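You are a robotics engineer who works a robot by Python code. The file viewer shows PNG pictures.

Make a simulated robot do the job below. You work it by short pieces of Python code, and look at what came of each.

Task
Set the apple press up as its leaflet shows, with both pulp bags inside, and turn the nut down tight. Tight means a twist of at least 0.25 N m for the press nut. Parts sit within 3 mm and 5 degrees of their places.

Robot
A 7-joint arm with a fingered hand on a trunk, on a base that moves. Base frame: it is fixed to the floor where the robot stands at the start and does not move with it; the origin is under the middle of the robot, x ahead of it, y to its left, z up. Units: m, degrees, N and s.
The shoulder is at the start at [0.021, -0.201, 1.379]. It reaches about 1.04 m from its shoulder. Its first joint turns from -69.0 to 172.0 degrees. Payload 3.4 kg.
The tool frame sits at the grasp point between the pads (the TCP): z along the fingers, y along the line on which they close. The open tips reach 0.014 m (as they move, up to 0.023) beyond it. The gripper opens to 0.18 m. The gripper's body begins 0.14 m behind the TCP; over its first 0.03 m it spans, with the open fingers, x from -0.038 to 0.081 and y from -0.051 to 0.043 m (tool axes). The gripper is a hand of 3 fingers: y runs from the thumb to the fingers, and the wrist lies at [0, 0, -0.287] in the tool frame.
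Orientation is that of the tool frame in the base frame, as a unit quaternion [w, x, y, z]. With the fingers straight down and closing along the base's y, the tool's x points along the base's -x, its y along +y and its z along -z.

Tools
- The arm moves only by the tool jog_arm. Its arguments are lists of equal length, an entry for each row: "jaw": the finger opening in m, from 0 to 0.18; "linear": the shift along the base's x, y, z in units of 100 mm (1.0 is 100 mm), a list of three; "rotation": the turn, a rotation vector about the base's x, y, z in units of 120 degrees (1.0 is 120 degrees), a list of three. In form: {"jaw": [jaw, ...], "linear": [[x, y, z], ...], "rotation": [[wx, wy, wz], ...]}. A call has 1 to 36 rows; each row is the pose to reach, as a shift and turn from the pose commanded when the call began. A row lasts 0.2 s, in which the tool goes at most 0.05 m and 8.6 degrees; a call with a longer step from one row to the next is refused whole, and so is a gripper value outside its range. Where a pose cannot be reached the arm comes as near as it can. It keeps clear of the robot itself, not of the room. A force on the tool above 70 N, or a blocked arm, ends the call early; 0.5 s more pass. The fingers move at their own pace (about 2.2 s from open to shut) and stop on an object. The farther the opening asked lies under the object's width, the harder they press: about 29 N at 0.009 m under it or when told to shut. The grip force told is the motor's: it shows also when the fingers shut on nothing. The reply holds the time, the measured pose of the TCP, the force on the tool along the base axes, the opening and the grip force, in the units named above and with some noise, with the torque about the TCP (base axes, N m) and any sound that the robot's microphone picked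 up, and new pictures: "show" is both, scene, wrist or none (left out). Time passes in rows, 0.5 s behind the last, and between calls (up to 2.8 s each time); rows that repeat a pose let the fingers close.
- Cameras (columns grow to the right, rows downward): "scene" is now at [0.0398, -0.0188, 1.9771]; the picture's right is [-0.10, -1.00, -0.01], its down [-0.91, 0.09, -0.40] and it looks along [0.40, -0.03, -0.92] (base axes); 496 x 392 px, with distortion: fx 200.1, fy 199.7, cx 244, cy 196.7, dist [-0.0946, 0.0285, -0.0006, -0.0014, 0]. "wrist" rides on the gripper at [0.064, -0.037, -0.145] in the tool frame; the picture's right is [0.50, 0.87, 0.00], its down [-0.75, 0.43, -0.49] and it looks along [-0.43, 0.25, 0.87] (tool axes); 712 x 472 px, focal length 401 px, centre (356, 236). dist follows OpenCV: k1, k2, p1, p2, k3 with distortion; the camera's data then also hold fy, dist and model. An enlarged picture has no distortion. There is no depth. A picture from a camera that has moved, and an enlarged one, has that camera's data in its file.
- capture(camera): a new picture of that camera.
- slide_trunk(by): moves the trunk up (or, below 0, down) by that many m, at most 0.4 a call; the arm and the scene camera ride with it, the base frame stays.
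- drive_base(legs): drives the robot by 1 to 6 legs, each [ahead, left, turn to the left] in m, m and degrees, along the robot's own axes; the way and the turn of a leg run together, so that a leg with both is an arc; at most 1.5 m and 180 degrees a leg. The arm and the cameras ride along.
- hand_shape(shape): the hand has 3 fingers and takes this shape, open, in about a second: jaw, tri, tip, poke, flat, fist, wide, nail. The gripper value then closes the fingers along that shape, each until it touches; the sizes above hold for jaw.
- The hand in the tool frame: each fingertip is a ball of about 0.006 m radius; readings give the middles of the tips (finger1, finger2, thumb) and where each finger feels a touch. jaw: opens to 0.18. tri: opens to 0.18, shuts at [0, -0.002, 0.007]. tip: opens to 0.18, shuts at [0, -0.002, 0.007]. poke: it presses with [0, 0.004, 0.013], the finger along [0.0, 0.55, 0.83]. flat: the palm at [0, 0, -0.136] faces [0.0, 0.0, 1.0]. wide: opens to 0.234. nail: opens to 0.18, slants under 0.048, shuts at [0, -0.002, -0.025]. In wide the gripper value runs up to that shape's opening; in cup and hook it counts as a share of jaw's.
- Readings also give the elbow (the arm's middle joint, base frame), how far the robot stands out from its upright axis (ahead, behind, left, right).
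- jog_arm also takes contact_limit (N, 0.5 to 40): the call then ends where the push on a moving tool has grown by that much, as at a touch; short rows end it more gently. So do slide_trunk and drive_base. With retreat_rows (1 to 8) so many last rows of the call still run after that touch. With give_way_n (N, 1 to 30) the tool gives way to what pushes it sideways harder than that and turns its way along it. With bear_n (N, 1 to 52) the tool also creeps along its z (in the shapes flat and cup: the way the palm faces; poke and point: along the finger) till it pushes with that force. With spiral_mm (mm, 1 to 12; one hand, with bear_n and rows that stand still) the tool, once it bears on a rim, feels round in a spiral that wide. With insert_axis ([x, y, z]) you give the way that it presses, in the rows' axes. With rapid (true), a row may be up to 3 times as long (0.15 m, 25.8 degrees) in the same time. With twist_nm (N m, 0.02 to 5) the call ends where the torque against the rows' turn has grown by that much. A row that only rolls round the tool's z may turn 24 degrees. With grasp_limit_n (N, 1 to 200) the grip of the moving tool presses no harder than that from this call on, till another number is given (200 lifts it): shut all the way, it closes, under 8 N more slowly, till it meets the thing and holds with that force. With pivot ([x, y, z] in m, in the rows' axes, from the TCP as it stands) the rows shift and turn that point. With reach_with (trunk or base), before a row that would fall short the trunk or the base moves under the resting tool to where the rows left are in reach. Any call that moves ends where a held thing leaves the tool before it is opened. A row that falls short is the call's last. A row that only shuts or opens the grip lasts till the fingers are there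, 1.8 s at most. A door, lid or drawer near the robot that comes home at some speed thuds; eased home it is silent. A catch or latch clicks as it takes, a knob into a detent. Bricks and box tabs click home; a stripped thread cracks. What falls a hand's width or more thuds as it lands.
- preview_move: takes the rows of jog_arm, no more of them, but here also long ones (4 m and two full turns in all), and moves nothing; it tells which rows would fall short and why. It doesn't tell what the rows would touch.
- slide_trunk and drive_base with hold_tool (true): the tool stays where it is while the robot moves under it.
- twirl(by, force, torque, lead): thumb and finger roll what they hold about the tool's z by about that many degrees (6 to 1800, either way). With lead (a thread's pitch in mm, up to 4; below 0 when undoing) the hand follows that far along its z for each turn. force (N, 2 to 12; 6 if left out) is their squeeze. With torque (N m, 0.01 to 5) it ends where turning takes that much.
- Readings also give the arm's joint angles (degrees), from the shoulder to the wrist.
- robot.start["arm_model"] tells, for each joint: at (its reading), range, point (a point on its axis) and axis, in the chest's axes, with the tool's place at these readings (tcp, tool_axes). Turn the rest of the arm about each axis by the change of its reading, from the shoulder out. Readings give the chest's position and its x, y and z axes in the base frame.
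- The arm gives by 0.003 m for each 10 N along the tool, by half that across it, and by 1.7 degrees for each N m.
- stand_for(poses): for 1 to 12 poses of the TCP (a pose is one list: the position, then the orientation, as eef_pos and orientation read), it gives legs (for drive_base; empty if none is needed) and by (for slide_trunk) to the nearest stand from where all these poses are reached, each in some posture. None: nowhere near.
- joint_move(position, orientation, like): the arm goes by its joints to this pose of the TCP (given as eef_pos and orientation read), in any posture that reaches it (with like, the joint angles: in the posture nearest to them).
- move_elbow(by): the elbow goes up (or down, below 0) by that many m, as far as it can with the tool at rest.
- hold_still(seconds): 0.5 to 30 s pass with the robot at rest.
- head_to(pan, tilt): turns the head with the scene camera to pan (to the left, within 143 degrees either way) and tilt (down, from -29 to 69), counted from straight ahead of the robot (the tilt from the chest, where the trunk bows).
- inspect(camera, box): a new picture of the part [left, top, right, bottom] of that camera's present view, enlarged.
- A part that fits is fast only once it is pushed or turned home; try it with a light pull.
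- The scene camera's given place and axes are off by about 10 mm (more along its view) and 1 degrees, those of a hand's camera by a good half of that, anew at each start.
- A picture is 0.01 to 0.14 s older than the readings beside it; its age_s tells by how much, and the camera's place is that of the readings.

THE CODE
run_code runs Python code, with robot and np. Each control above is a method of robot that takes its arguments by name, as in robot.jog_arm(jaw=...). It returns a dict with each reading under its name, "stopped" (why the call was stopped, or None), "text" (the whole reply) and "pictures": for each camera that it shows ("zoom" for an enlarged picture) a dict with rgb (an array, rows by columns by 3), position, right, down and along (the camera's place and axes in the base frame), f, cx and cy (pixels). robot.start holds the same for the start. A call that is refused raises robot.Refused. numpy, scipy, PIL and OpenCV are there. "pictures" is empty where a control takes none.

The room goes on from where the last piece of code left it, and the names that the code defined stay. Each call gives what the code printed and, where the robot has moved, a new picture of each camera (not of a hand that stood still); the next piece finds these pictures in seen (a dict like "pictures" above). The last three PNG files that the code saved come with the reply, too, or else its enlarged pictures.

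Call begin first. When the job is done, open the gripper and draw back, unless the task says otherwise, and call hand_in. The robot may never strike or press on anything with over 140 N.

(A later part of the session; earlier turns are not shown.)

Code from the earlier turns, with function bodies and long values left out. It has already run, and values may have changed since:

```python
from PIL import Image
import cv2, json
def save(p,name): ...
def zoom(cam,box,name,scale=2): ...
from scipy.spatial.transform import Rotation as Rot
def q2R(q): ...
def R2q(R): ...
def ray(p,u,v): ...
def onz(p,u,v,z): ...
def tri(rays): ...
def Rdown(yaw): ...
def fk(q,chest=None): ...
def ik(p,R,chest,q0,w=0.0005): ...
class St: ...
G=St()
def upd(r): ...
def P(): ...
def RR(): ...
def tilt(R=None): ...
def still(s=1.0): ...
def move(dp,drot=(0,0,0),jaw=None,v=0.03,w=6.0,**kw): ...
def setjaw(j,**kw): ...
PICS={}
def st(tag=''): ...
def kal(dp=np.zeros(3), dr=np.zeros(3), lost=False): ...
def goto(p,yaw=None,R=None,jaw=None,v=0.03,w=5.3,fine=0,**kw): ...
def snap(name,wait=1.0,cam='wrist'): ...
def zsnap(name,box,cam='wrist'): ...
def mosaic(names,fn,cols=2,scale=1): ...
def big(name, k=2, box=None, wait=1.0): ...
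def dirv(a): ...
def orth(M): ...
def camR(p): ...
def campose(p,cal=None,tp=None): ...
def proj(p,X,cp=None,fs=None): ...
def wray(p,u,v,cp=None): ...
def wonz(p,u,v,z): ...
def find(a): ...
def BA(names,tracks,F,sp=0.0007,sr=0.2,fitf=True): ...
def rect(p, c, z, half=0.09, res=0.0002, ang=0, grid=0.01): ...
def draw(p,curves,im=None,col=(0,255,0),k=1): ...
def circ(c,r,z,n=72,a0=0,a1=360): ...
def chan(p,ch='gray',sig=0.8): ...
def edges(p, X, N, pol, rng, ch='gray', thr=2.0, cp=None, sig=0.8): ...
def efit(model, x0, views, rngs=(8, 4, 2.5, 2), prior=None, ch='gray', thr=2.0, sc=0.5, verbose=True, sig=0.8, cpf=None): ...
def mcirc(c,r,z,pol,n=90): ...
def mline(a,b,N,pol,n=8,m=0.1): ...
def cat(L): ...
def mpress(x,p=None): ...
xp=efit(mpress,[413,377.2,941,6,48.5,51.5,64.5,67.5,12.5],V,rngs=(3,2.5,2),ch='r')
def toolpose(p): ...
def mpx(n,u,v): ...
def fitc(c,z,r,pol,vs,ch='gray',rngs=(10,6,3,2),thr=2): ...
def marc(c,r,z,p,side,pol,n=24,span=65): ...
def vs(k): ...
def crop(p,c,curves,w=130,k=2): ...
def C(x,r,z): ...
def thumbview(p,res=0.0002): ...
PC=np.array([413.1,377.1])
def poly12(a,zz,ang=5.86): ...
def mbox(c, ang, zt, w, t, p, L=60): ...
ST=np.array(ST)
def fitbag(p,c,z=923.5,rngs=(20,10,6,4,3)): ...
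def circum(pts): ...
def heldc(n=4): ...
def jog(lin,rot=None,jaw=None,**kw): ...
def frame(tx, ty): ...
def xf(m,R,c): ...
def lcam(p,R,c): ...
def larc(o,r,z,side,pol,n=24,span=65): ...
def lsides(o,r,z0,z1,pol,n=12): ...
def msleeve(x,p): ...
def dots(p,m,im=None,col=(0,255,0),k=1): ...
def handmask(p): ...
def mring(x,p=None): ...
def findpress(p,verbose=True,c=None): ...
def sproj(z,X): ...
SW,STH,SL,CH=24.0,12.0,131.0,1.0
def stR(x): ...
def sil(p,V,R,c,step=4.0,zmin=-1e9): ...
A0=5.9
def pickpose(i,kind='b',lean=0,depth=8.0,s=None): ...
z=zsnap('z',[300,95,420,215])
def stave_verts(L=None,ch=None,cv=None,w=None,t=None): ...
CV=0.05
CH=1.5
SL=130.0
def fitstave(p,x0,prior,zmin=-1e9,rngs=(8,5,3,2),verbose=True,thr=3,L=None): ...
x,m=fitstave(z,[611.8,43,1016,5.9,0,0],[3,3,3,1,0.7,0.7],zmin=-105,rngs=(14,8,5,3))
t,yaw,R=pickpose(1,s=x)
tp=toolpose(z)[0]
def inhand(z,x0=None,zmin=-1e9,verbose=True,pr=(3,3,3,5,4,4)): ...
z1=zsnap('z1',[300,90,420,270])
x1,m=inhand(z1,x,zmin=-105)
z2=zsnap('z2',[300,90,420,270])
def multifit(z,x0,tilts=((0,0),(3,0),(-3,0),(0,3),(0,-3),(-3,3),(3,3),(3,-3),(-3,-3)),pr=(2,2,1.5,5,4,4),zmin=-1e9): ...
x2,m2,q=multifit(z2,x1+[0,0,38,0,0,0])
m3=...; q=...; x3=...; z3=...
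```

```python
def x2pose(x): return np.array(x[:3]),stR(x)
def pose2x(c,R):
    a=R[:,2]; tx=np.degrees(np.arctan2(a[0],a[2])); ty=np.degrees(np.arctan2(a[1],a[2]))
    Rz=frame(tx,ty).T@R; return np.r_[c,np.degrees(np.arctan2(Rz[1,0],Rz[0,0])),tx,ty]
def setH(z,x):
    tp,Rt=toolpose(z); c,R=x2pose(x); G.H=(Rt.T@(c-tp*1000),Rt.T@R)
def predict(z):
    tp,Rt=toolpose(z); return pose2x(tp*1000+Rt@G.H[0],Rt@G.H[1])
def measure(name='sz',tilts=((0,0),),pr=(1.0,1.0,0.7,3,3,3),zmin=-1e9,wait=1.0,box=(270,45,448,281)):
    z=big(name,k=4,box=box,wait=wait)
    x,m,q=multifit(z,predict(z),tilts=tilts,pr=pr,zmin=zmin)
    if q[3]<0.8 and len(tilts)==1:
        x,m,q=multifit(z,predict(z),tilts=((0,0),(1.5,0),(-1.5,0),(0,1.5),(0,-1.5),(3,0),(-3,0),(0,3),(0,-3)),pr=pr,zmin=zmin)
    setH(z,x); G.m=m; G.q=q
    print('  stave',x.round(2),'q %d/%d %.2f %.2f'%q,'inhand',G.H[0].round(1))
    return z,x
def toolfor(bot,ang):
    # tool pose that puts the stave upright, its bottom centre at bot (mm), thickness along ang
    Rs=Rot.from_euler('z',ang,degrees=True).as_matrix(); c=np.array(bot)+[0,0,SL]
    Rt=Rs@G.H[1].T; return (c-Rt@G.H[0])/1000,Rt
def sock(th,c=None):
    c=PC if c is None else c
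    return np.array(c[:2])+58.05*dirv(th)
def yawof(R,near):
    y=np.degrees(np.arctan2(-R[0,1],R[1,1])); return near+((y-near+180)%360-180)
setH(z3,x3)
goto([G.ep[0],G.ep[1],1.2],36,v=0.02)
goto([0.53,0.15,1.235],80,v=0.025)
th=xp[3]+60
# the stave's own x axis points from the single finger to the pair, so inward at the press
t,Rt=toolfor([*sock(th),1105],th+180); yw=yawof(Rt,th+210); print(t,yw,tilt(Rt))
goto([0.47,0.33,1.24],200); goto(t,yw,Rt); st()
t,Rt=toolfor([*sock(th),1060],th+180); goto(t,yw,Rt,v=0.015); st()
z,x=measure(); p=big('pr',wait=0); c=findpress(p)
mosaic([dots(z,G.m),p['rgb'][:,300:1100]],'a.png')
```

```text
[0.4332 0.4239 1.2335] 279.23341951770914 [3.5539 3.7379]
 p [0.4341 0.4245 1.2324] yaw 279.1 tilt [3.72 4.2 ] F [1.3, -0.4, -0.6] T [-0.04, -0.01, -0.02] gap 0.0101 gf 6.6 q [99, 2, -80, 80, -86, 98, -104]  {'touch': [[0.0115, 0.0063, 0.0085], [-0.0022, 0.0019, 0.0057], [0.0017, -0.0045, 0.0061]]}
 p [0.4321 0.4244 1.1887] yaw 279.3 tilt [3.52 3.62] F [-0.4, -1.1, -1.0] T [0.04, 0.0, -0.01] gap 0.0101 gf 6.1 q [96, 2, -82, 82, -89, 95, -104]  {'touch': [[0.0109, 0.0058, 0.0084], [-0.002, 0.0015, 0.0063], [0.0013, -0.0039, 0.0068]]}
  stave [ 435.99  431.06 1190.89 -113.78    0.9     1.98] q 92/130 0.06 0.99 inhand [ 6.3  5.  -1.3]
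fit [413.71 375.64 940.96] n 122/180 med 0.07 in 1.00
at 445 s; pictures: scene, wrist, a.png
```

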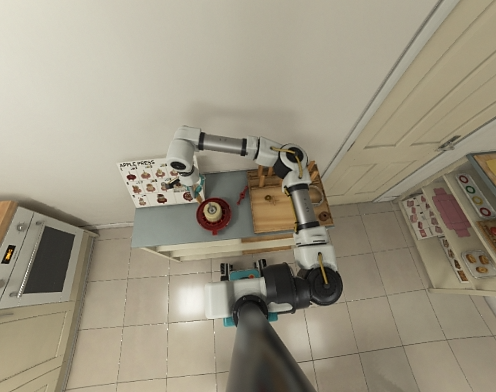

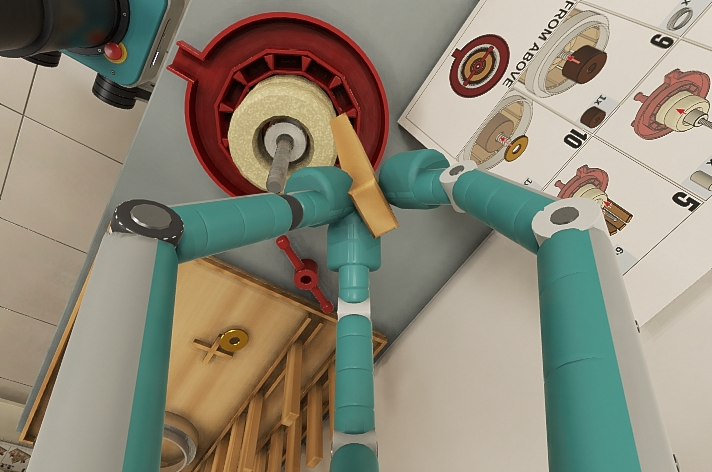

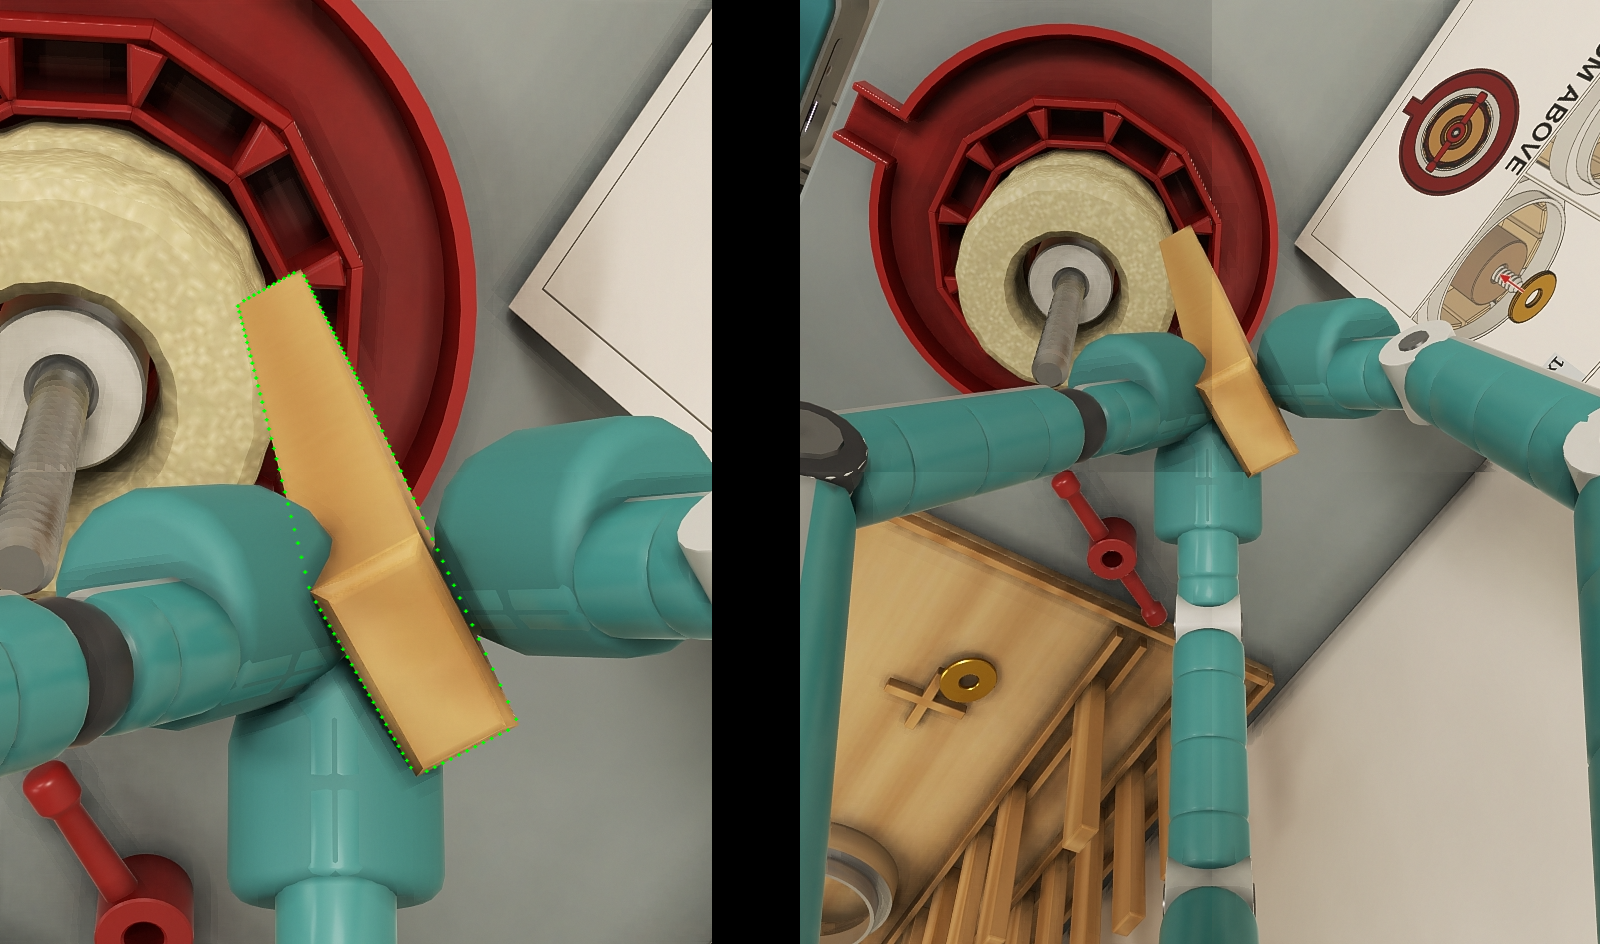

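```python
def align(th,zbot,v=0.01,cl=3,domove=True,wait=1.0,off=(0,0),zmin=-1e9):
    z,x=measure(wait=wait,zmin=zmin); p=big('pr',wait=0); c=findpress(p,verbose=False); G.pc=c
    tp,Rt0=toolpose(z); bot=x[:3]-stR(x)[:,2]*SL; s=sock(th,c)+np.array(off)
    er=dirv(th); et=dirv(th+90); e=bot[:2]-s
    dang=(x[3]-th+90)%180-90
    G.err=(e@er,e@et,bot[2]-c[2],dang,x[4:6]@er,x[4:6]@et)
    print('  press',c.round(2),'n %d med %.2f'%(G.fitq[0],G.fitq[2]),'| err rad %.2f tan %.2f h %.1f yaw %.1f tilt rad %.1f tan %.1f'%G.err)
    G.okfit=G.q[3]>0.75 and G.q[0]>55 and G.fitq[0]>40 and G.fitq[2]<0.3
    if domove and G.okfit:
        t,Rt=toolfor([*s,zbot+c[2]-940.7],x[3]-dang)
        dr=np.degrees(Rot.from_matrix(Rt@Rt0.T).as_rotvec()); dp=t-tp
        move([dp[0],dp[1],0],dr,v=0.005,w=2)
        if abs(dp[2])>0.0004: move([0,0,dp[2]],v=v,contact_limit=cl)
    return z,x
z,x=align(th,1010); st()
z,x=align(th,947); st()
z,x=align(th,944); st()
z,x=align(th,944,domove=False)
def sockrect(th,c,zz=0):
    s=sock(th,c); er=dirv(th); et=dirv(th+90)
    return np.array([np.r_[s+er*a*6.44+et*b*12.5,c[2]+zz] for a,b in ((1,1),(1,-1),(-1,-1),(-1,1),(1,1))])/1000
Image.fromarray(draw(z,[sockrect(th,G.pc)],dots(z,G.m),col=(0,255,255))).save('a.png')
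```

```text
stave [ 435.02  431.27 1190.77 -112.9    -0.37    1.9 ] q 90/130 0.07 0.98 inhand [ 6.6  4.1 -1.2]
  press [413.69 375.68 940.97] n 120 med 0.07 | err rad -2.19 tan 0.75 h 119.9 yaw 1.2 tilt rad 1.6 tan 1.1
 p [0.4341 0.4213 1.1378] yaw 278.3 tilt [3.08 5.5 ] F [1.1, 0.0, 0.3] T [0.01, -0.02, 0.0] gap 0.0112 gf 5.8 q [91, 4, -85, 84, -92, 90, -102]  {'touch': [[0.011, 0.0057, 0.0076], [-0.0026, 0.0018, 0.0044], [0.0018, -0.0049, 0.006]]}
  stave [ 437.21  429.32 1140.24 -112.68    0.82    0.36] q 92/130 0.06 0.97 inhand [ 6.8  4.2 -1.3]
  press [413.42 375.97 941.15] n 117 med 0.09 | err rad -1.14 tan 1.47 h 69.1 yaw 1.5 tilt rad 0.7 tan -0.6
 p [0.4347 0.4207 1.0759] yaw 276.5 tilt [4.02 6.07] F [-0.4, 1.3, -0.4] T [-0.01, -0.01, -0.02] gap 0.0109 gf 6.3 q [87, 5, -88, 86, -97, 85, -100]  {'touch': [[0.0099, 0.0061, 0.0084], [-0.0025, 0.0009, 0.0056], [0.001, -0.0039, 0.0061]]}
  stave [ 437.18  428.73 1076.9  -115.24    1.     -0.29] q 94/130 0.06 0.98 inhand [ 6.8  4.4 -1.1]
  press [412.86 376.37 940.68] n 113 med 0.10 | err rad -0.66 tan 1.57 h 6.2 yaw -1.1 tilt rad 0.2 tan -1.0
 p [0.4335 0.4224 1.0725] yaw 277.7 tilt [5.04 5.62] F [-0.3, -0.4, -0.3] T [-0.01, 0.01, -0.01] gap 0.0104 gf 6.5 q [87, 4, -89, 86, -98, 85, -100]  {'touch': [[0.0108, 0.0056, 0.0082], [-0.0009, 0.0013, 0.0063], [0.0015, -0.0034, 0.0055]]}
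  stave [ 436.2   429.98 1074.13 -113.78    0.28    0.08] q 97/130 0.07 0.97 inhand [ 6.7  4.4 -1. ]
  press [413.38 376.94 941.57] n 115 med 0.09 | err rad -0.72 tan 1.37 h 2.6 yaw 0.4 tilt rad 0.2 tan -0.2
at 458 s; pictures: scene, wrist, a.png
```

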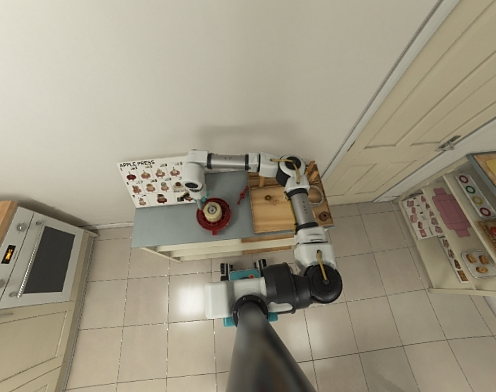

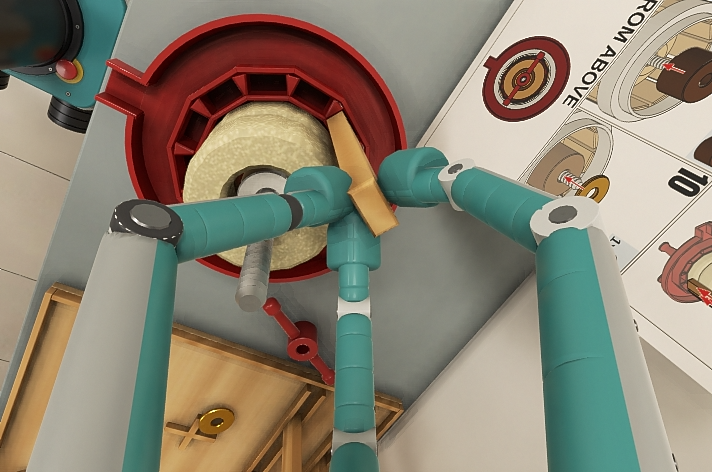

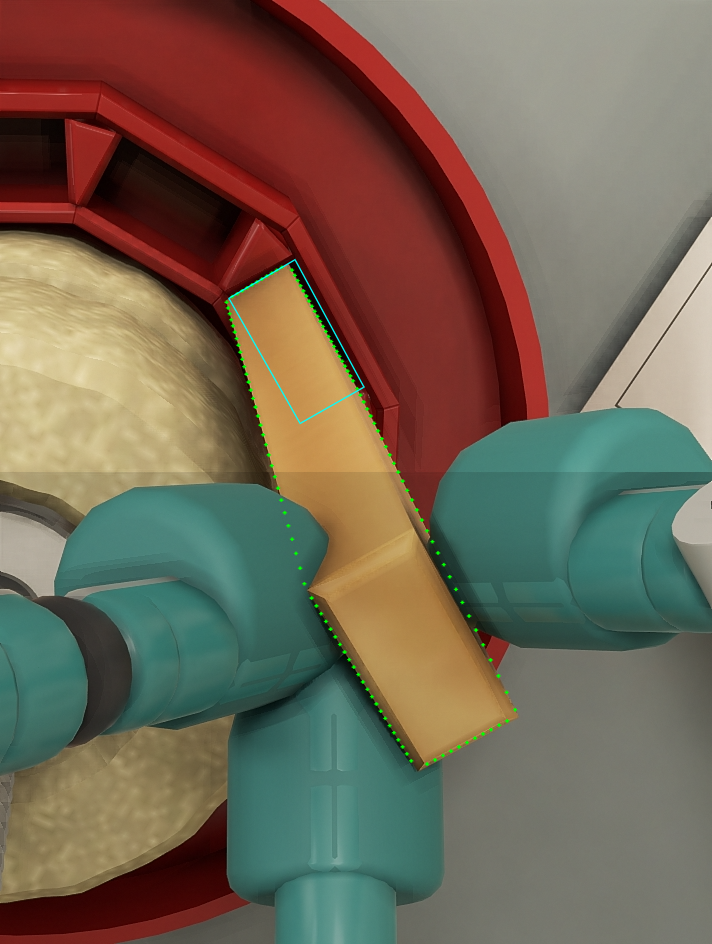

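```python
def nudge(th):
    e=G.err; d=-(e[0]*dirv(th)+e[1]*dirv(th+90))/1000; move([d[0],d[1],0])
nudge(th); z,x=align(th,944,domove=False,wait=0.5)
if abs(G.err[0])>0.5 or abs(G.err[1])>0.5: nudge(th)
h=G.err[2]
r=move([0,0,-(h+8)/1000],v=0.002,contact_limit=2.0); st(); print(r['text'][:100])
z,x=align(th,944,domove=False,wait=0.5,zmin=-115); st()
Image.fromarray(draw(z,[sockrect(th,G.pc)],dots(z,G.m),col=(0,255,255))).save('a.png')
```

```text
stave [ 438.37  429.86 1073.81 -113.74    0.33    0.17] q 95/130 0.05 0.97 inhand [ 6.6  4.5 -0.8]
  press [413.08 376.5  941.53] n 112 med 0.10 | err rad 0.33 tan -0.73 h 2.3 yaw 0.4 tilt rad 0.3 tan -0.2
 p [0.434  0.4222 1.0612] yaw 277.7 tilt [5.04 5.62] F [0.9, 0.1, -0.4] T [-0.04, -0.03, 0.02] gap 0.0107 gf 5.6 q [86, 4, -90, 86, -99, 84, -100]  {'touch': [[0.0113, 0.0061, 0.0079], [-0.0023, 0.0016, 0.0046], [0.0019, -0.0038, 0.0058]]}
clock: 461.9
eef_pos: [0.434, 0.4222, 1.0612]
orientation: [0.001, 0.655, 0.753, 0.066]
contact_forc
  stave [ 437.42  429.32 1063.71 -113.91    0.06    0.27] q 53/90 0.05 0.98 inhand [ 6.4  4.6 -0.8]
  press [413.63 376.03 941.44] n 118 med 0.10 | err rad -0.31 tan -0.04 h -7.7 yaw 0.2 tilt rad 0.3 tan 0.1
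 p [0.4338 0.4222 1.0611] yaw 277.7 tilt [5.04 5.62] F [0.04, 0.31, -0.3] T [-0.04, 0.0, 0.03] gap 0.0107 gf 5.4 q [86, 4, -90, 86, -99, 84, -100]  {'touch': [[0.011, 0.0062, 0.008], [-0.0019, 0.0005, 0.005], [0.0024, -0.0044, 0.0057]]}
at 462 s; pictures: scene, wrist, a.png
```

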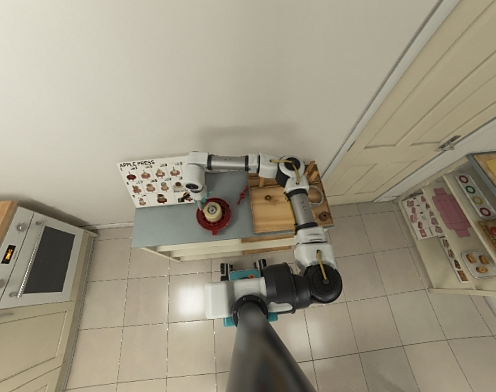

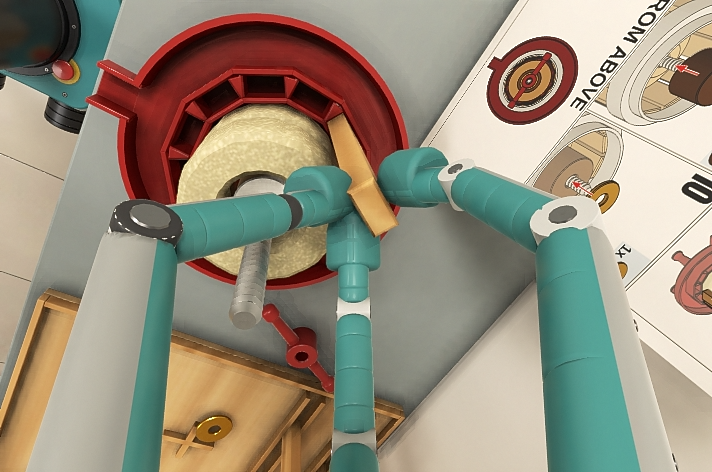

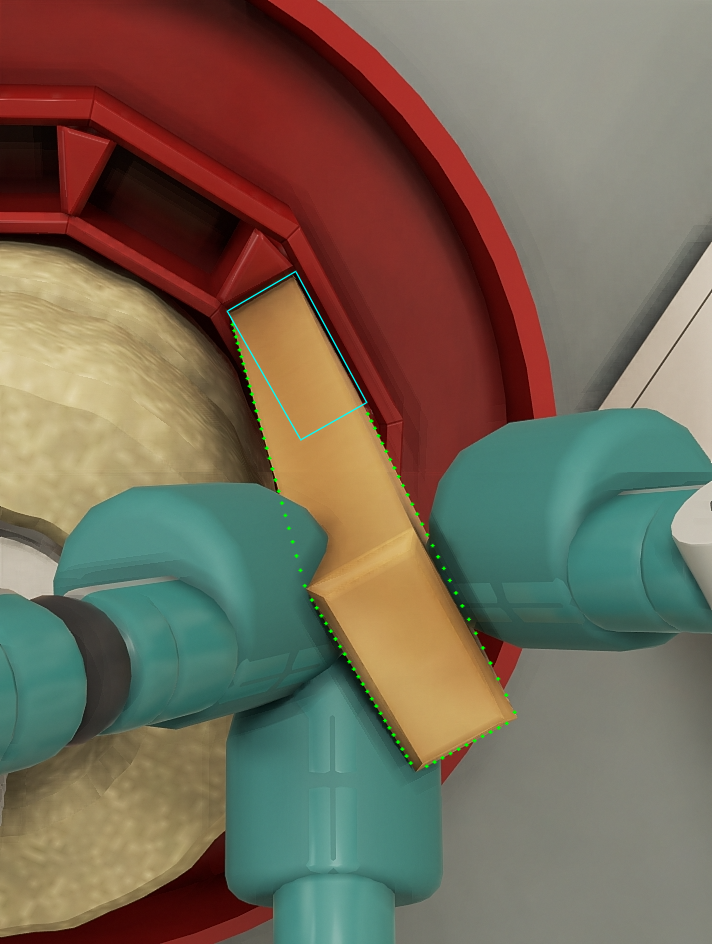

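```python
r=move([0,0,-0.014],v=0.002,contact_limit=1.5); st(); print(r['text'][:200])
z,x=align(th,944,domove=False,wait=0.5,zmin=-105); st()
setjaw(0.03); still(0.6); st(); print(G.r['fingertips'])
z=big('sz',k=4,box=(270,45,448,281),wait=0); x,m,q=multifit(z,x,tilts=((0,0),),pr=(3,3,1,3,3,3),zmin=-105); print(x,q)
Image.fromarray(dots(z,m)).save('a.png')
```

```text
!! stopped in row 12: the force on the tool changed by as much as was asked; the commanded pose now lies on the row's line, as far along as the tool got | 
 p [0.4334 0.4215 1.0509] yaw 277.7 tilt [5.04 5.62] F [-0.3, 0.2, 1.1] T [-0.01, 0.02, -0.03] gap 0.0104 gf 5.7 q [86, 4, -90, 86, -99, 83, -100] STOP:stopped in row 12: the force on the tool changed by as much as was asked; the commanded pose now lies on the row's line, as far along as the tool got {'touch': [[0.0118, 0.0056, 0.0079], [-0.0024, 0.0027, 0.0054], [0.0021, -0.0045, 0.0062]], 'stopped in row 12': "the force on the tool changed by as much as was asked; the commanded pose now lies on the row's line, as far along as the tool got"}
clock: 465.2
eef_pos: [0.4334, 0.4215, 1.0509]
orientation: [0.001, 0.655, 0.753, 0.066]
contact_force: [-0.3, 0.2, 1.1]
torque: [-0.01, 0.02, -0.03]
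finger_gap: 0.0104
grasp_force: 5.7
shape: tip
fin
  stave [ 436.67  429.02 1052.15 -112.36    0.23    0.12] q 45/84 0.03 1.00 inhand [ 6.6  4.4 -0.8]
  press [412.54 375.7  941.05] n 122 med 0.09 | err rad -0.01 tan 0.15 h -18.9 yaw 1.8 tilt rad 0.2 tan -0.2
 p [0.4335 0.4214 1.0509] yaw 277.7 tilt [5.04 5.62] F [0.35, -0.26, 0.22] T [0.0, 0.0, -0.03] gap 0.0104 gf 5.6 q [86, 4, -90, 86, -99, 83, -100]  {'touch': [[0.0125, 0.0052, 0.0078], [-0.0018, 0.0017, 0.0064], [0.0026, -0.004, 0.0057]]}
 p [0.4335 0.4215 1.0509] yaw 277.7 tilt [5.04 5.62] F [-0.34, -0.09, 0.16] T [-0.01, 0.0, 0.01] gap 0.0299 gf 0.0 q [86, 4, -90, 86, -99, 83, -100]  
[[0.0187, 0.0116, 0.0078], [-0.0173, 0.0101, 0.0068], [-0.0002, -0.0219, 0.0062]]
[ 435.8539  428.5722 1052.8154 -114.018     0.1179   -0.071 ] (84, 84, 0.039109092241975875, 1.0)
at 468 s; pictures: scene, wrist, a.png
```

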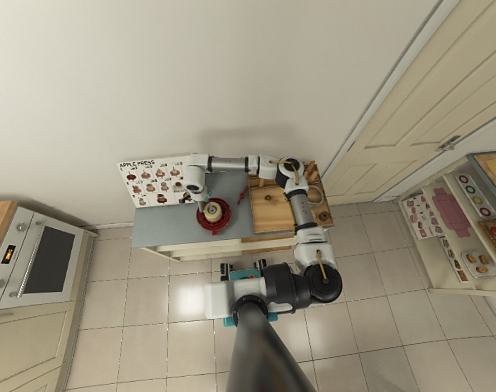

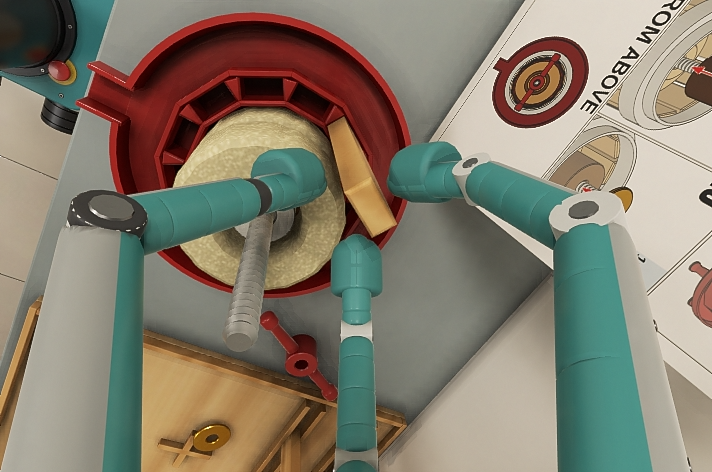

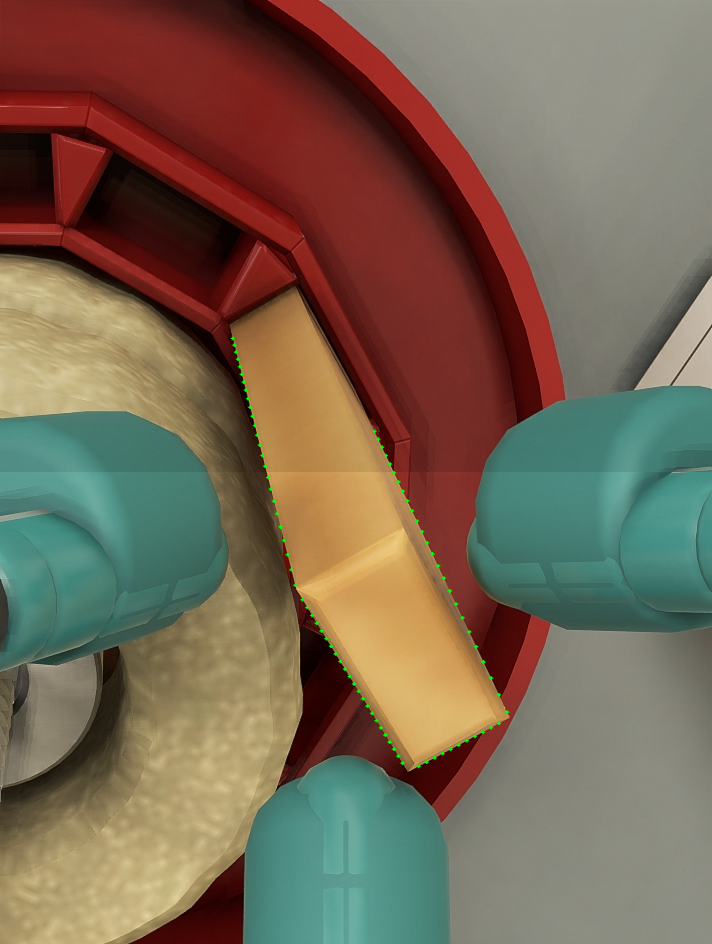

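```python
def st(tag=''):
    r=G.r
    t=r.get('touch'); 
    print(tag,'p',P(),'yaw %.1f'%G.yaw,'tilt',tilt().round(1),'F',r.get('mean force',r['contact_force']),'Tz',r['torque'][2],'gap',r['finger_gap'],'gf',r['grasp_force'],'q',np.round(r['joint angles']).astype(int).tolist(),'touch' if t else '',[int(a is not None) for a in t] if t else '')
PLACED=[xp[3]+60]; STOP_Z=1052.4
def hidden(p,X,skip=None):
    # which points (m) are behind a placed stave
    o=campose(p)[0]*1000; X=X*1000; out=np.zeros(len(X),bool)
    for th in PLACED:
        if skip is not None and abs((th-skip+180)%360-180)<5: continue
        Rz=Rot.from_euler('z',th,degrees=True).as_matrix(); c=np.r_[sock(th),STOP_Z-65]; h=np.array([7.2,13.2,66])
        a=(o-c)@Rz; d=(X-o)@Rz
        with np.errstate(divide='ignore',invalid='ignore'):
            t1=(-h-a)/d; t2=(h-a)/d
        lo=np.minimum(t1,t2).max(1); hi=np.maximum(t1,t2).min(1)
        out|=(lo<hi)&(lo<1)&(hi>0)
    return out
def fitstave(p,x0,prior,zmin=-1e9,rngs=(8,5,3,2),verbose=True,thr=3,L=None,skip=None):
    x=np.array(x0,float); V=stave_verts(L); pr=np.array(prior,float); x0=x.copy()
    loc=sil(p,V,stR(x),x[:3],zmin=zmin); k=~hidden(p,xf(loc,stR(x),x[:3])[0],skip); loc=tuple(a[k] for a in loc)
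    x=efit(lambda x,p:xf(loc,stR(x),x[:3]),x0,[p],rngs=rngs,ch='rgb',prior=pr,thr=thr,verbose=verbose)
    return x,xf(loc,stR(x),x[:3])
def findpress(p,verbose=True,c=None):
    c=PC if c is None else c
    p['mask']=handmask(p)
    k=~hidden(p,mcirc(c,98.1,936.3,-1,240)[0])
    return efit(lambda x,p:tuple(a[k] for a in mcirc(x[:2],98.1,x[2]-4.4,-1,240)),[c[0],c[1],940.9],[p],rngs=(10,5,3,2),ch='rg',prior=[5,5,1.0],thr=8,verbose=verbose)
UF={'a':np.array([0,-1.,0]),'b':np.array([np.cos(np.radians(30)),0.5,0])}
def pickpose(s,kind,lean):
    yaw=A0+90 if kind=='a' else A0+210      # the single finger on the wall's side
    R=Rot.from_rotvec(np.radians(-lean)*np.r_[dirv(A0+90),0]).as_matrix()@Rdown(yaw)
    return (np.array(s[:3])-R@(6.5*UF[kind]+[0,0,-1.2]))/1000,yaw,R
def must(r):
    assert not r['stopped'],r['stopped']
    return r
def leave():
    must(move([0,0,0.03],v=0.006,contact_limit=3)); must(move([0,0,1.15-G.ep[2]],v=0.02))
def pick(i,kind):
    lean=7.5 if i<6 else 13
    s=np.r_[ST[i][:2],1016]; t,yaw,R=pickpose(s,kind,lean)
    must(goto([0.52,min(max(t[1],-0.1),0.15),1.16],yaw,jaw=0.036))
    must(goto(t+[-0.02,0,0.09],yaw,R)); must(goto(t+[0,0,0.028],yaw,R,v=0.012,contact_limit=4))
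    z=big('rack',k=4,box=(270,45,448,281),wait=1.0)
    x,m,q=multifit(z,[*s,A0,0,0],tilts=((0,0),),pr=(3,3,0.8,1,0.5,0.5),zmin=-105); G.rack=(z,m)
    print('  rack',x.round(2),'d',(x[:3]-s).round(1),'q %d/%d %.2f %.2f'%q)
    assert q[3]>0.7 and q[0]>50 and np.linalg.norm(x[:2]-s[:2])<4
    t,yaw,R=pickpose(x,kind,lean); tp=toolpose(z)[0]
    must(move([t[0]-tp[0],t[1]-tp[1],0])); must(move([0,0,t[2]-tp[2]],v=0.006,contact_limit=3))
    setjaw(0.0,grasp_limit_n=6); still(1.5); st('  grip')
    assert all(a is not None for a in G.r['touch'])
    z=big('sz',k=4,box=(270,45,448,281),wait=0); x,m,q=multifit(z,x,pr=(2,2,0.8,4,3,3),zmin=-105,tilts=((0,0),(2,0),(-2,0),(0,2),(0,-2))); setH(z,x); print('  gripped',x.round(2),'q %d/%d %.2f %.2f'%q,G.H[0].round(1))
    must(move([0,0,0.04],v=0.008,contact_limit=4)); must(move([-0.015 if i>=6 else 0,0,1.17-G.ep[2]],v=0.02))
    return measure(tilts=((0,0),(2,0),(-2,0),(0,2),(0,-2),(4,0),(-4,0)))
def carry(th,kind):
    ang=th if abs((predict(PICS['sz'])[3]-A0+180)%360-180)<90 else th+180
    yw0=(th+90 if kind=='a' else th+210)%360
    t,Rt=toolfor([*sock(th),1108],ang); yw=yawof(Rt,yw0); assert abs(yw-yw0)<20,(yw,yw0)
    mid=(G.yaw+yw)/2
    must(goto([0.52,0.16,1.24],mid,Rot.from_euler('z',mid-G.yaw,degrees=True).as_matrix()@G.eR,v=0.025))
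    must(goto(t,yw,Rt,v=0.025))
    t,Rt=toolfor([*sock(th),1064],ang); must(goto(t,yw,Rt,v=0.015))
leave(); z,x=pick(1+1,'a'); st()
mosaic([dots(*G.rack),dots(z,G.m)],'a.png')
```

```text
rack [ 618.78  -18.2  1015.61    5.95   -0.03    0.  ] d [ 0.3 -0.1 -0.4] q 83/84 0.08 0.90
  grip p [ 0.6132 -0.0201  1.0146] yaw 95.8 tilt [7.6 1. ] F [-0.07, -0.07, -0.08] Tz -0.03 gap 0.0144 gf 6.2 q [81, 54, -88, 87, -100, 78, 34] touch [1, 1, 1]
  gripped [ 618.86  -18.26 1016.13    6.36   -0.82    0.81] q 64/84 0.11 0.84 [-0.5 -5.5 -1.4]
  stave [ 618.33  -18.71 1172.97    6.29   -0.62   -0.74] q 109/130 0.19 0.92 inhand [ 0.4 -5.6 -1.6]
 p [ 0.6136 -0.0193  1.171 ] yaw 95.8 tilt [7.6 1. ] F [0.0, 0.04, -0.14] Tz -0.02 gap 0.0144 gf 6.4 q [95, 54, -84, 87, -92, 93, 33] touch [1, 1, 1]
at 501 s; pictures: scene, wrist, a.png
```

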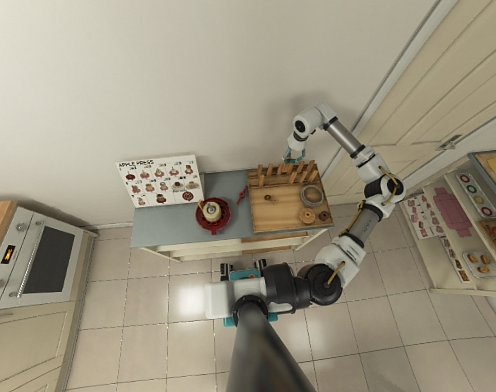

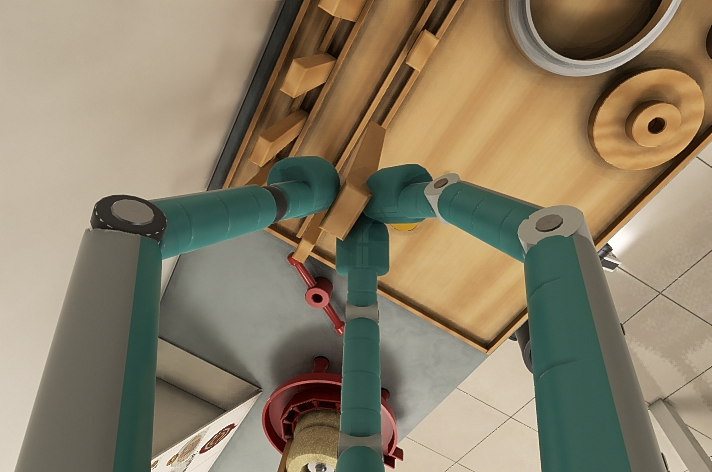

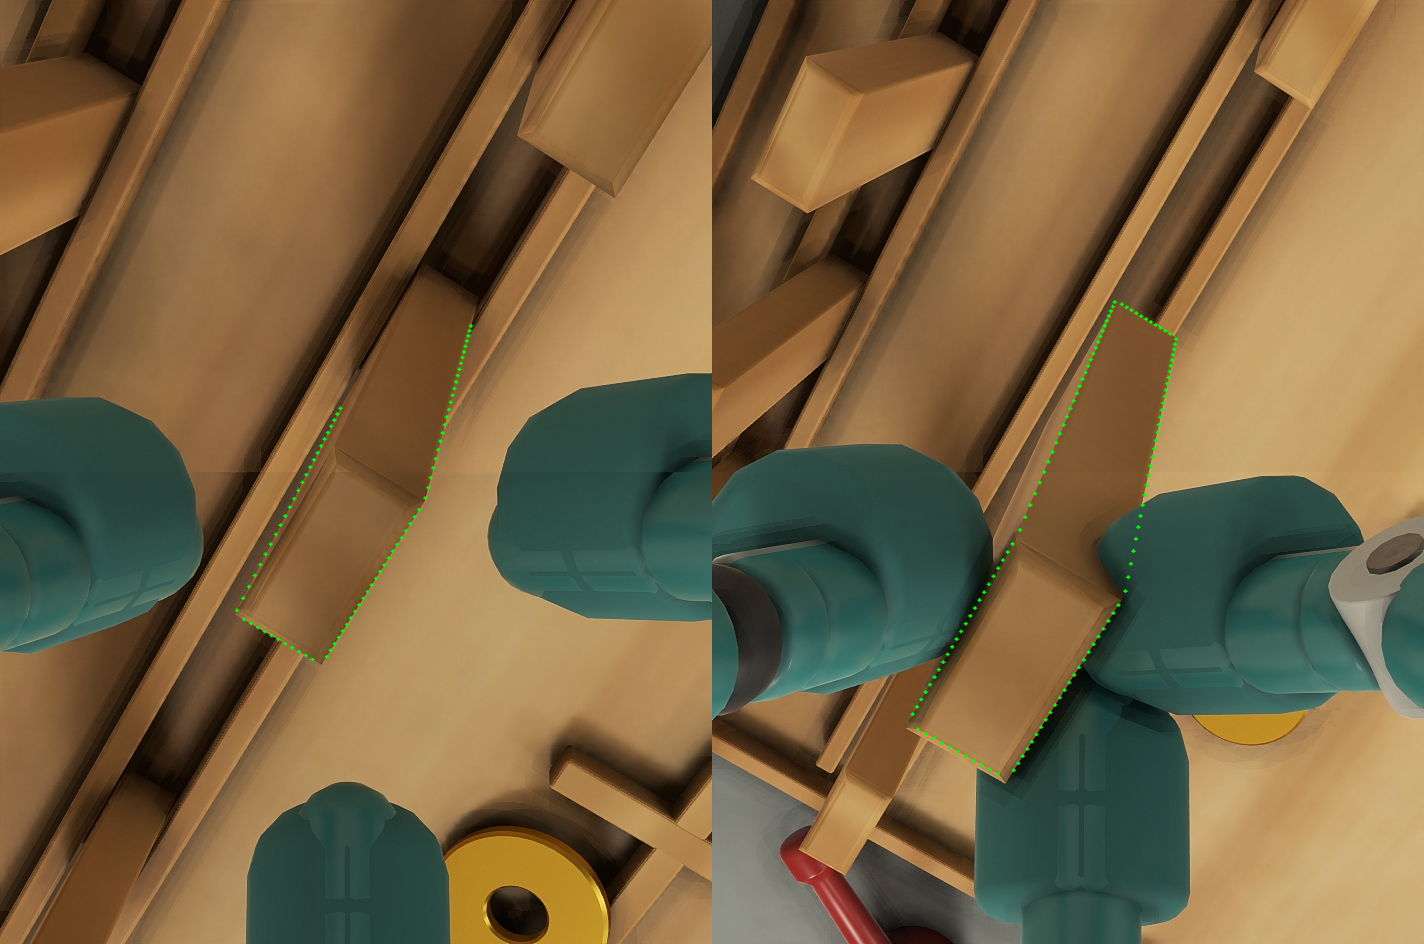

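```python
def insert(th,hrel=-14):
    for zb in (1010,950,944):
        z,x=align(th,zb); assert G.okfit; must(G.last)
    for k in range(3):
        z,x=align(th,944,domove=False,wait=0.5); assert G.okfit
        if abs(G.err[0])<0.5 and abs(G.err[1])<0.5: break
        nudge(th)
    G.pre=(z,G.m,G.pc)
    h=G.err[2]; h0=G.H[0].copy()
    r=move([0,0,-(h+7)/1000],v=0.002,contact_limit=1.8); st('  in')
    z,x=align(th,944,domove=False,wait=0.5,zmin=-112)
    assert G.err[2]<-4.5 and not r['stopped'] and abs(G.err[0])<1.5 and abs(G.err[1])<1.5,'not in'
    r=move([0,0,(hrel-G.err[2])/1000],v=0.002,contact_limit=1.5); st('  low')
    setjaw(0.034); still(0.8); st('  open')
    z=big('sz',k=4,box=(270,45,448,281),wait=0); x[2]=STOP_Z+G.pc[2]-941.2; x,m,q=multifit(z,x,tilts=((0,0),),pr=(2,2,4,3,2,2),zmin=-105); G.post=(z,m)
    c=findpress(big('pr',wait=0),verbose=False); e=x[:2]-sock(th,c)
    print('  SEATED top %.1f rad %.1f tan %.1f tilt'%(x[2]-c[2]+940.9,e@dirv(th),e@dirv(th+90)),x[4:].round(1),'q %d/%d %.2f %.2f'%q)
    PLACED.append(th)
    return x[2]-c[2]+940.9
def showins(th):
    z,m,c=G.pre; mosaic([draw(z,[sockrect(th,c)],dots(z,m),col=(0,255,255)),dots(*G.post)],'a.png')
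th=xp[3]+30; carry(th,'a'); st(); insert(th); showins(th)
```

```text
p [0.4549 0.4091 1.1935] yaw 125.6 tilt [5.9 3.7] F [0.8, 0.5, 0.4] Tz -0.01 gap 0.0144 gf 5.6 q [98, 4, -84, 82, -89, 94, 48] touch [1, 1, 1]
  stave [ 459.31  412.43 1195.27   35.85   -0.23    0.16] q 89/130 0.08 0.98 inhand [-0.3 -5.5 -1.6]
  press [412.87 376.96 940.65] n 181 med 0.07 | err rad 0.57 tan 0.94 h 124.6 yaw -0.0 tilt rad -0.1 tan 0.3
  stave [ 459.62  411.   1138.93   35.93   -0.28    0.03] q 89/130 0.10 0.97 inhand [-0.3 -5.5 -1.6]
  press [413.16 377.04 940.3 ] n 167 med 0.08 | err rad -0.03 tan -0.13 h 68.6 yaw 0.1 tilt rad -0.2 tan 0.2
  stave [ 460.58  411.35 1080.68   35.82    0.21   -0.  ] q 88/130 0.06 0.98 inhand [-0.3 -5.5 -1.5]
  press [413.41 377.26 940.98] n 151 med 0.10 | err rad -0.23 tan 0.26 h 9.7 yaw -0.0 tilt rad 0.2 tan -0.1
  stave [ 460.29  411.16 1074.87   35.78    0.12   -0.03] q 89/130 0.05 0.98 inhand [-0.4 -5.5 -1.5]
  press [413.68 377.13 941.12] n 153 med 0.11 | err rad -0.53 tan 0.48 h 3.7 yaw -0.1 tilt rad 0.1 tan -0.1
  stave [ 460.3   410.97 1073.91   35.8     0.26    0.03] q 89/130 0.04 0.98 inhand [-0.3 -5.5 -1.5]
  press [413.   376.79 941.37] n 153 med 0.11 | err rad -0.22 tan 0.28 h 2.5 yaw -0.1 tilt rad 0.2 tan -0.1
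  in p [0.4553 0.408  1.0629] yaw 125.4 tilt [5.4 3.7] F [0.0, -0.3, -0.8] Tz 0.01 gap 0.0144 gf 5.6 q [88, 5, -91, 84, -97, 85, 49] touch [1, 1, 1]
  stave [ 460.1   410.65 1064.93   35.75    0.13    0.11] q 45/88 0.02 1.00 inhand [-0.4 -5.5 -1.4]
  press [412.81 376.75 941.59] n 152 med 0.10 | err rad -0.25 tan -0.26 h -6.7 yaw -0.1 tilt rad 0.2 tan 0.0
  low p [0.4564 0.4063 1.0548] yaw 125.4 tilt [5.4 3.7] F [0.5, -0.2, -0.3] Tz 0.02 gap 0.0144 gf 6.2 q [88, 5, -91, 84, -97, 84, 49] touch [1, 1, 1]
  open p [0.4564 0.4063 1.0549] yaw 125.4 tilt [5.4 3.7] F [0.08, -0.05, 0.05] Tz -0.02 gap 0.034 gf 0.1 q [88, 5, -91, 84, -97, 84, 49]  
  SEATED top 1052.5 rad 0.4 tan -0.6 tilt [-0.1  0.1] q 84/84 0.07 1.00
at 529 s; pictures: scene, wrist, a.png
```

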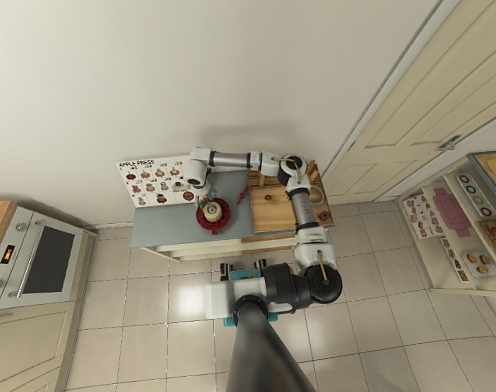

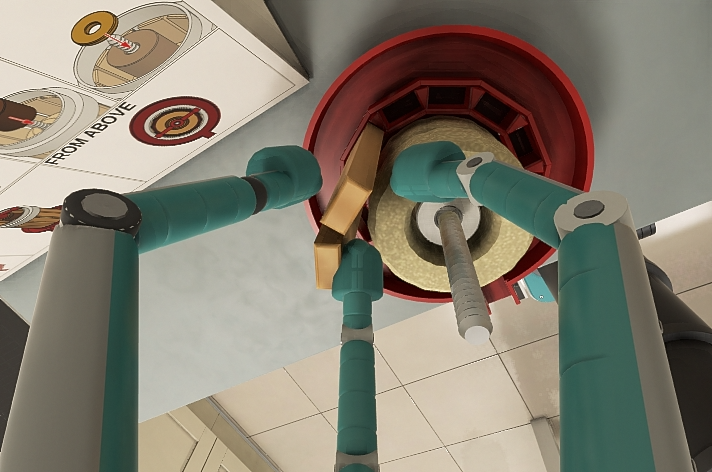

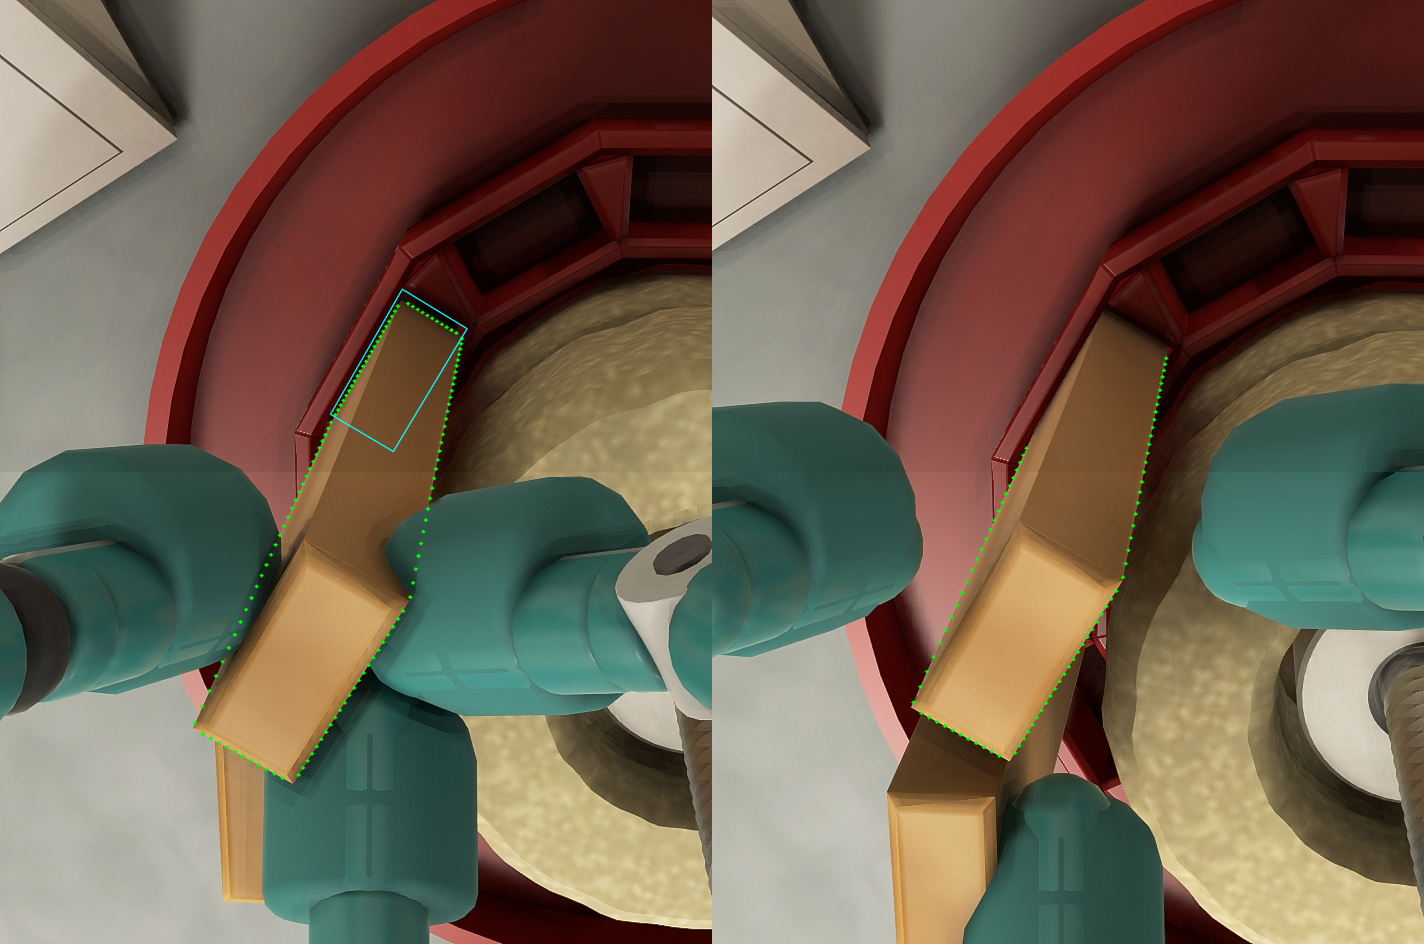

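```python
def cycle(i,th,kind='a'):
    leave(); pick(i,kind); carry(th,kind); st('over'); zt=insert(th); showins(th); assert abs(zt-1052.4)<2
cycle(0,xp[3])
```

```text
rack [ 606.71  105.34 1015.36    5.93   -0.01    0.26] d [ 1.  -0.1 -0.6] q 79/84 0.08 0.84
  grip p [0.5997 0.1059 1.0122] yaw 96.1 tilt [7.4 0.7] F [-0.03, -0.02, -0.04] Tz 0.02 gap 0.0158 gf 3.8 q [84, 41, -91, 88, -100, 80, 48] touch [1, 1, 1]
  gripped [ 605.52  105.42 1017.13    6.96   -1.38    2.81] q 51/84 0.29 0.73 [ 0.4 -6.3 -3.4]
  stave [ 605.12  103.97 1174.06    5.78   -1.86    0.43] q 103/130 0.12 0.95 inhand [ 1.4 -5.  -3.1]
over p [0.4651 0.3845 1.1902] yaw 95.8 tilt [5.9 1.1] F [-0.6, -0.1, 0.0] Tz 0.02 gap 0.0157 gf 4.2 q [100, 6, -86, 82, -87, 94, 76] touch [1, 1, 1]
  stave [ 470.95  386.05 1192.63    5.76   -0.36    0.  ] q 100/130 0.03 1.00 inhand [ 1.3 -5.  -3. ]
  press [413.82 378.55 939.44] n 165 med 0.07 | err rad 0.38 tan 1.53 h 123.2 yaw -0.1 tilt rad -0.4 tan 0.0
  stave [ 470.4   382.41 1140.29    5.76    0.15   -0.03] q 100/130 0.05 1.00 inhand [ 1.3 -5.  -3.1]
  press [413.09 376.99 940.98] n 172 med 0.08 | err rad -0.82 tan -0.37 h 69.3 yaw -0.1 tilt rad 0.1 tan -0.0
  stave [ 471.21  382.11 1079.9     5.82    0.08   -0.18] q 100/130 0.05 0.99 inhand [ 1.3 -5.1 -3.2]
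  press [413.72 377.91 940.75] n 160 med 0.11 | err rad -0.57 tan -1.27 h 9.2 yaw -0.0 tilt rad 0.1 tan -0.2
  stave [ 471.19  384.13 1074.95    6.28   -0.28    0.37] q 100/130 0.03 0.99 inhand [ 1.3 -5.  -3.1]
  press [413.45 376.34 941.51] n 161 med 0.10 | err rad 0.73 tan 0.96 h 3.4 yaw 0.4 tilt rad -0.2 tan 0.4
  stave [ 469.89  383.87 1074.55    6.31   -0.29    0.27] q 101/130 0.04 0.98 inhand [ 1.3 -5.1 -3.2]
  press [413.09 376.92 941.68] n 161 med 0.11 | err rad -0.26 tan 0.44 h 2.9 yaw 0.4 tilt rad -0.3 tan 0.3
  in p [0.4649 0.3851 1.0609] yaw 96.3 tilt [5.9 0.9] F [-0.8, -0.1, -1.0] Tz 0.03 gap 0.0157 gf 4.1 q [90, 6, -94, 84, -96, 85, 78] touch [1, 1, 1]
  stave [ 470.36  383.91 1064.99    6.23   -0.35    0.67] q 60/88 0.03 0.98 inhand [ 1.3 -5.1 -3.2]
  press [413.17 376.66 941.46] n 164 med 0.11 | err rad 0.22 tan -0.22 h -6.5 yaw 0.4 tilt rad -0.3 tan 0.7
  low p [0.4663 0.3834 1.0528] yaw 96.2 tilt [5.8 0.8] F [0.3, -0.5, -1.0] Tz -0.02 gap 0.0157 gf 4.1 q [89, 6, -94, 84, -96, 84, 78] touch [1, 1, 1]
  open p [0.4661 0.3833 1.0529] yaw 96.2 tilt [5.8 0.8] F [-0.26, 0.13, 0.1] Tz -0.02 gap 0.0333 gf 0.0 q [89, 6, -94, 84, -96, 84, 78]  
  SEATED top 1052.7 rad 0.2 tan 0.2 tilt [-0.1  0.2] q 84/84 0.05 1.00
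at 581 s; pictures: scene, wrist, a.png
```

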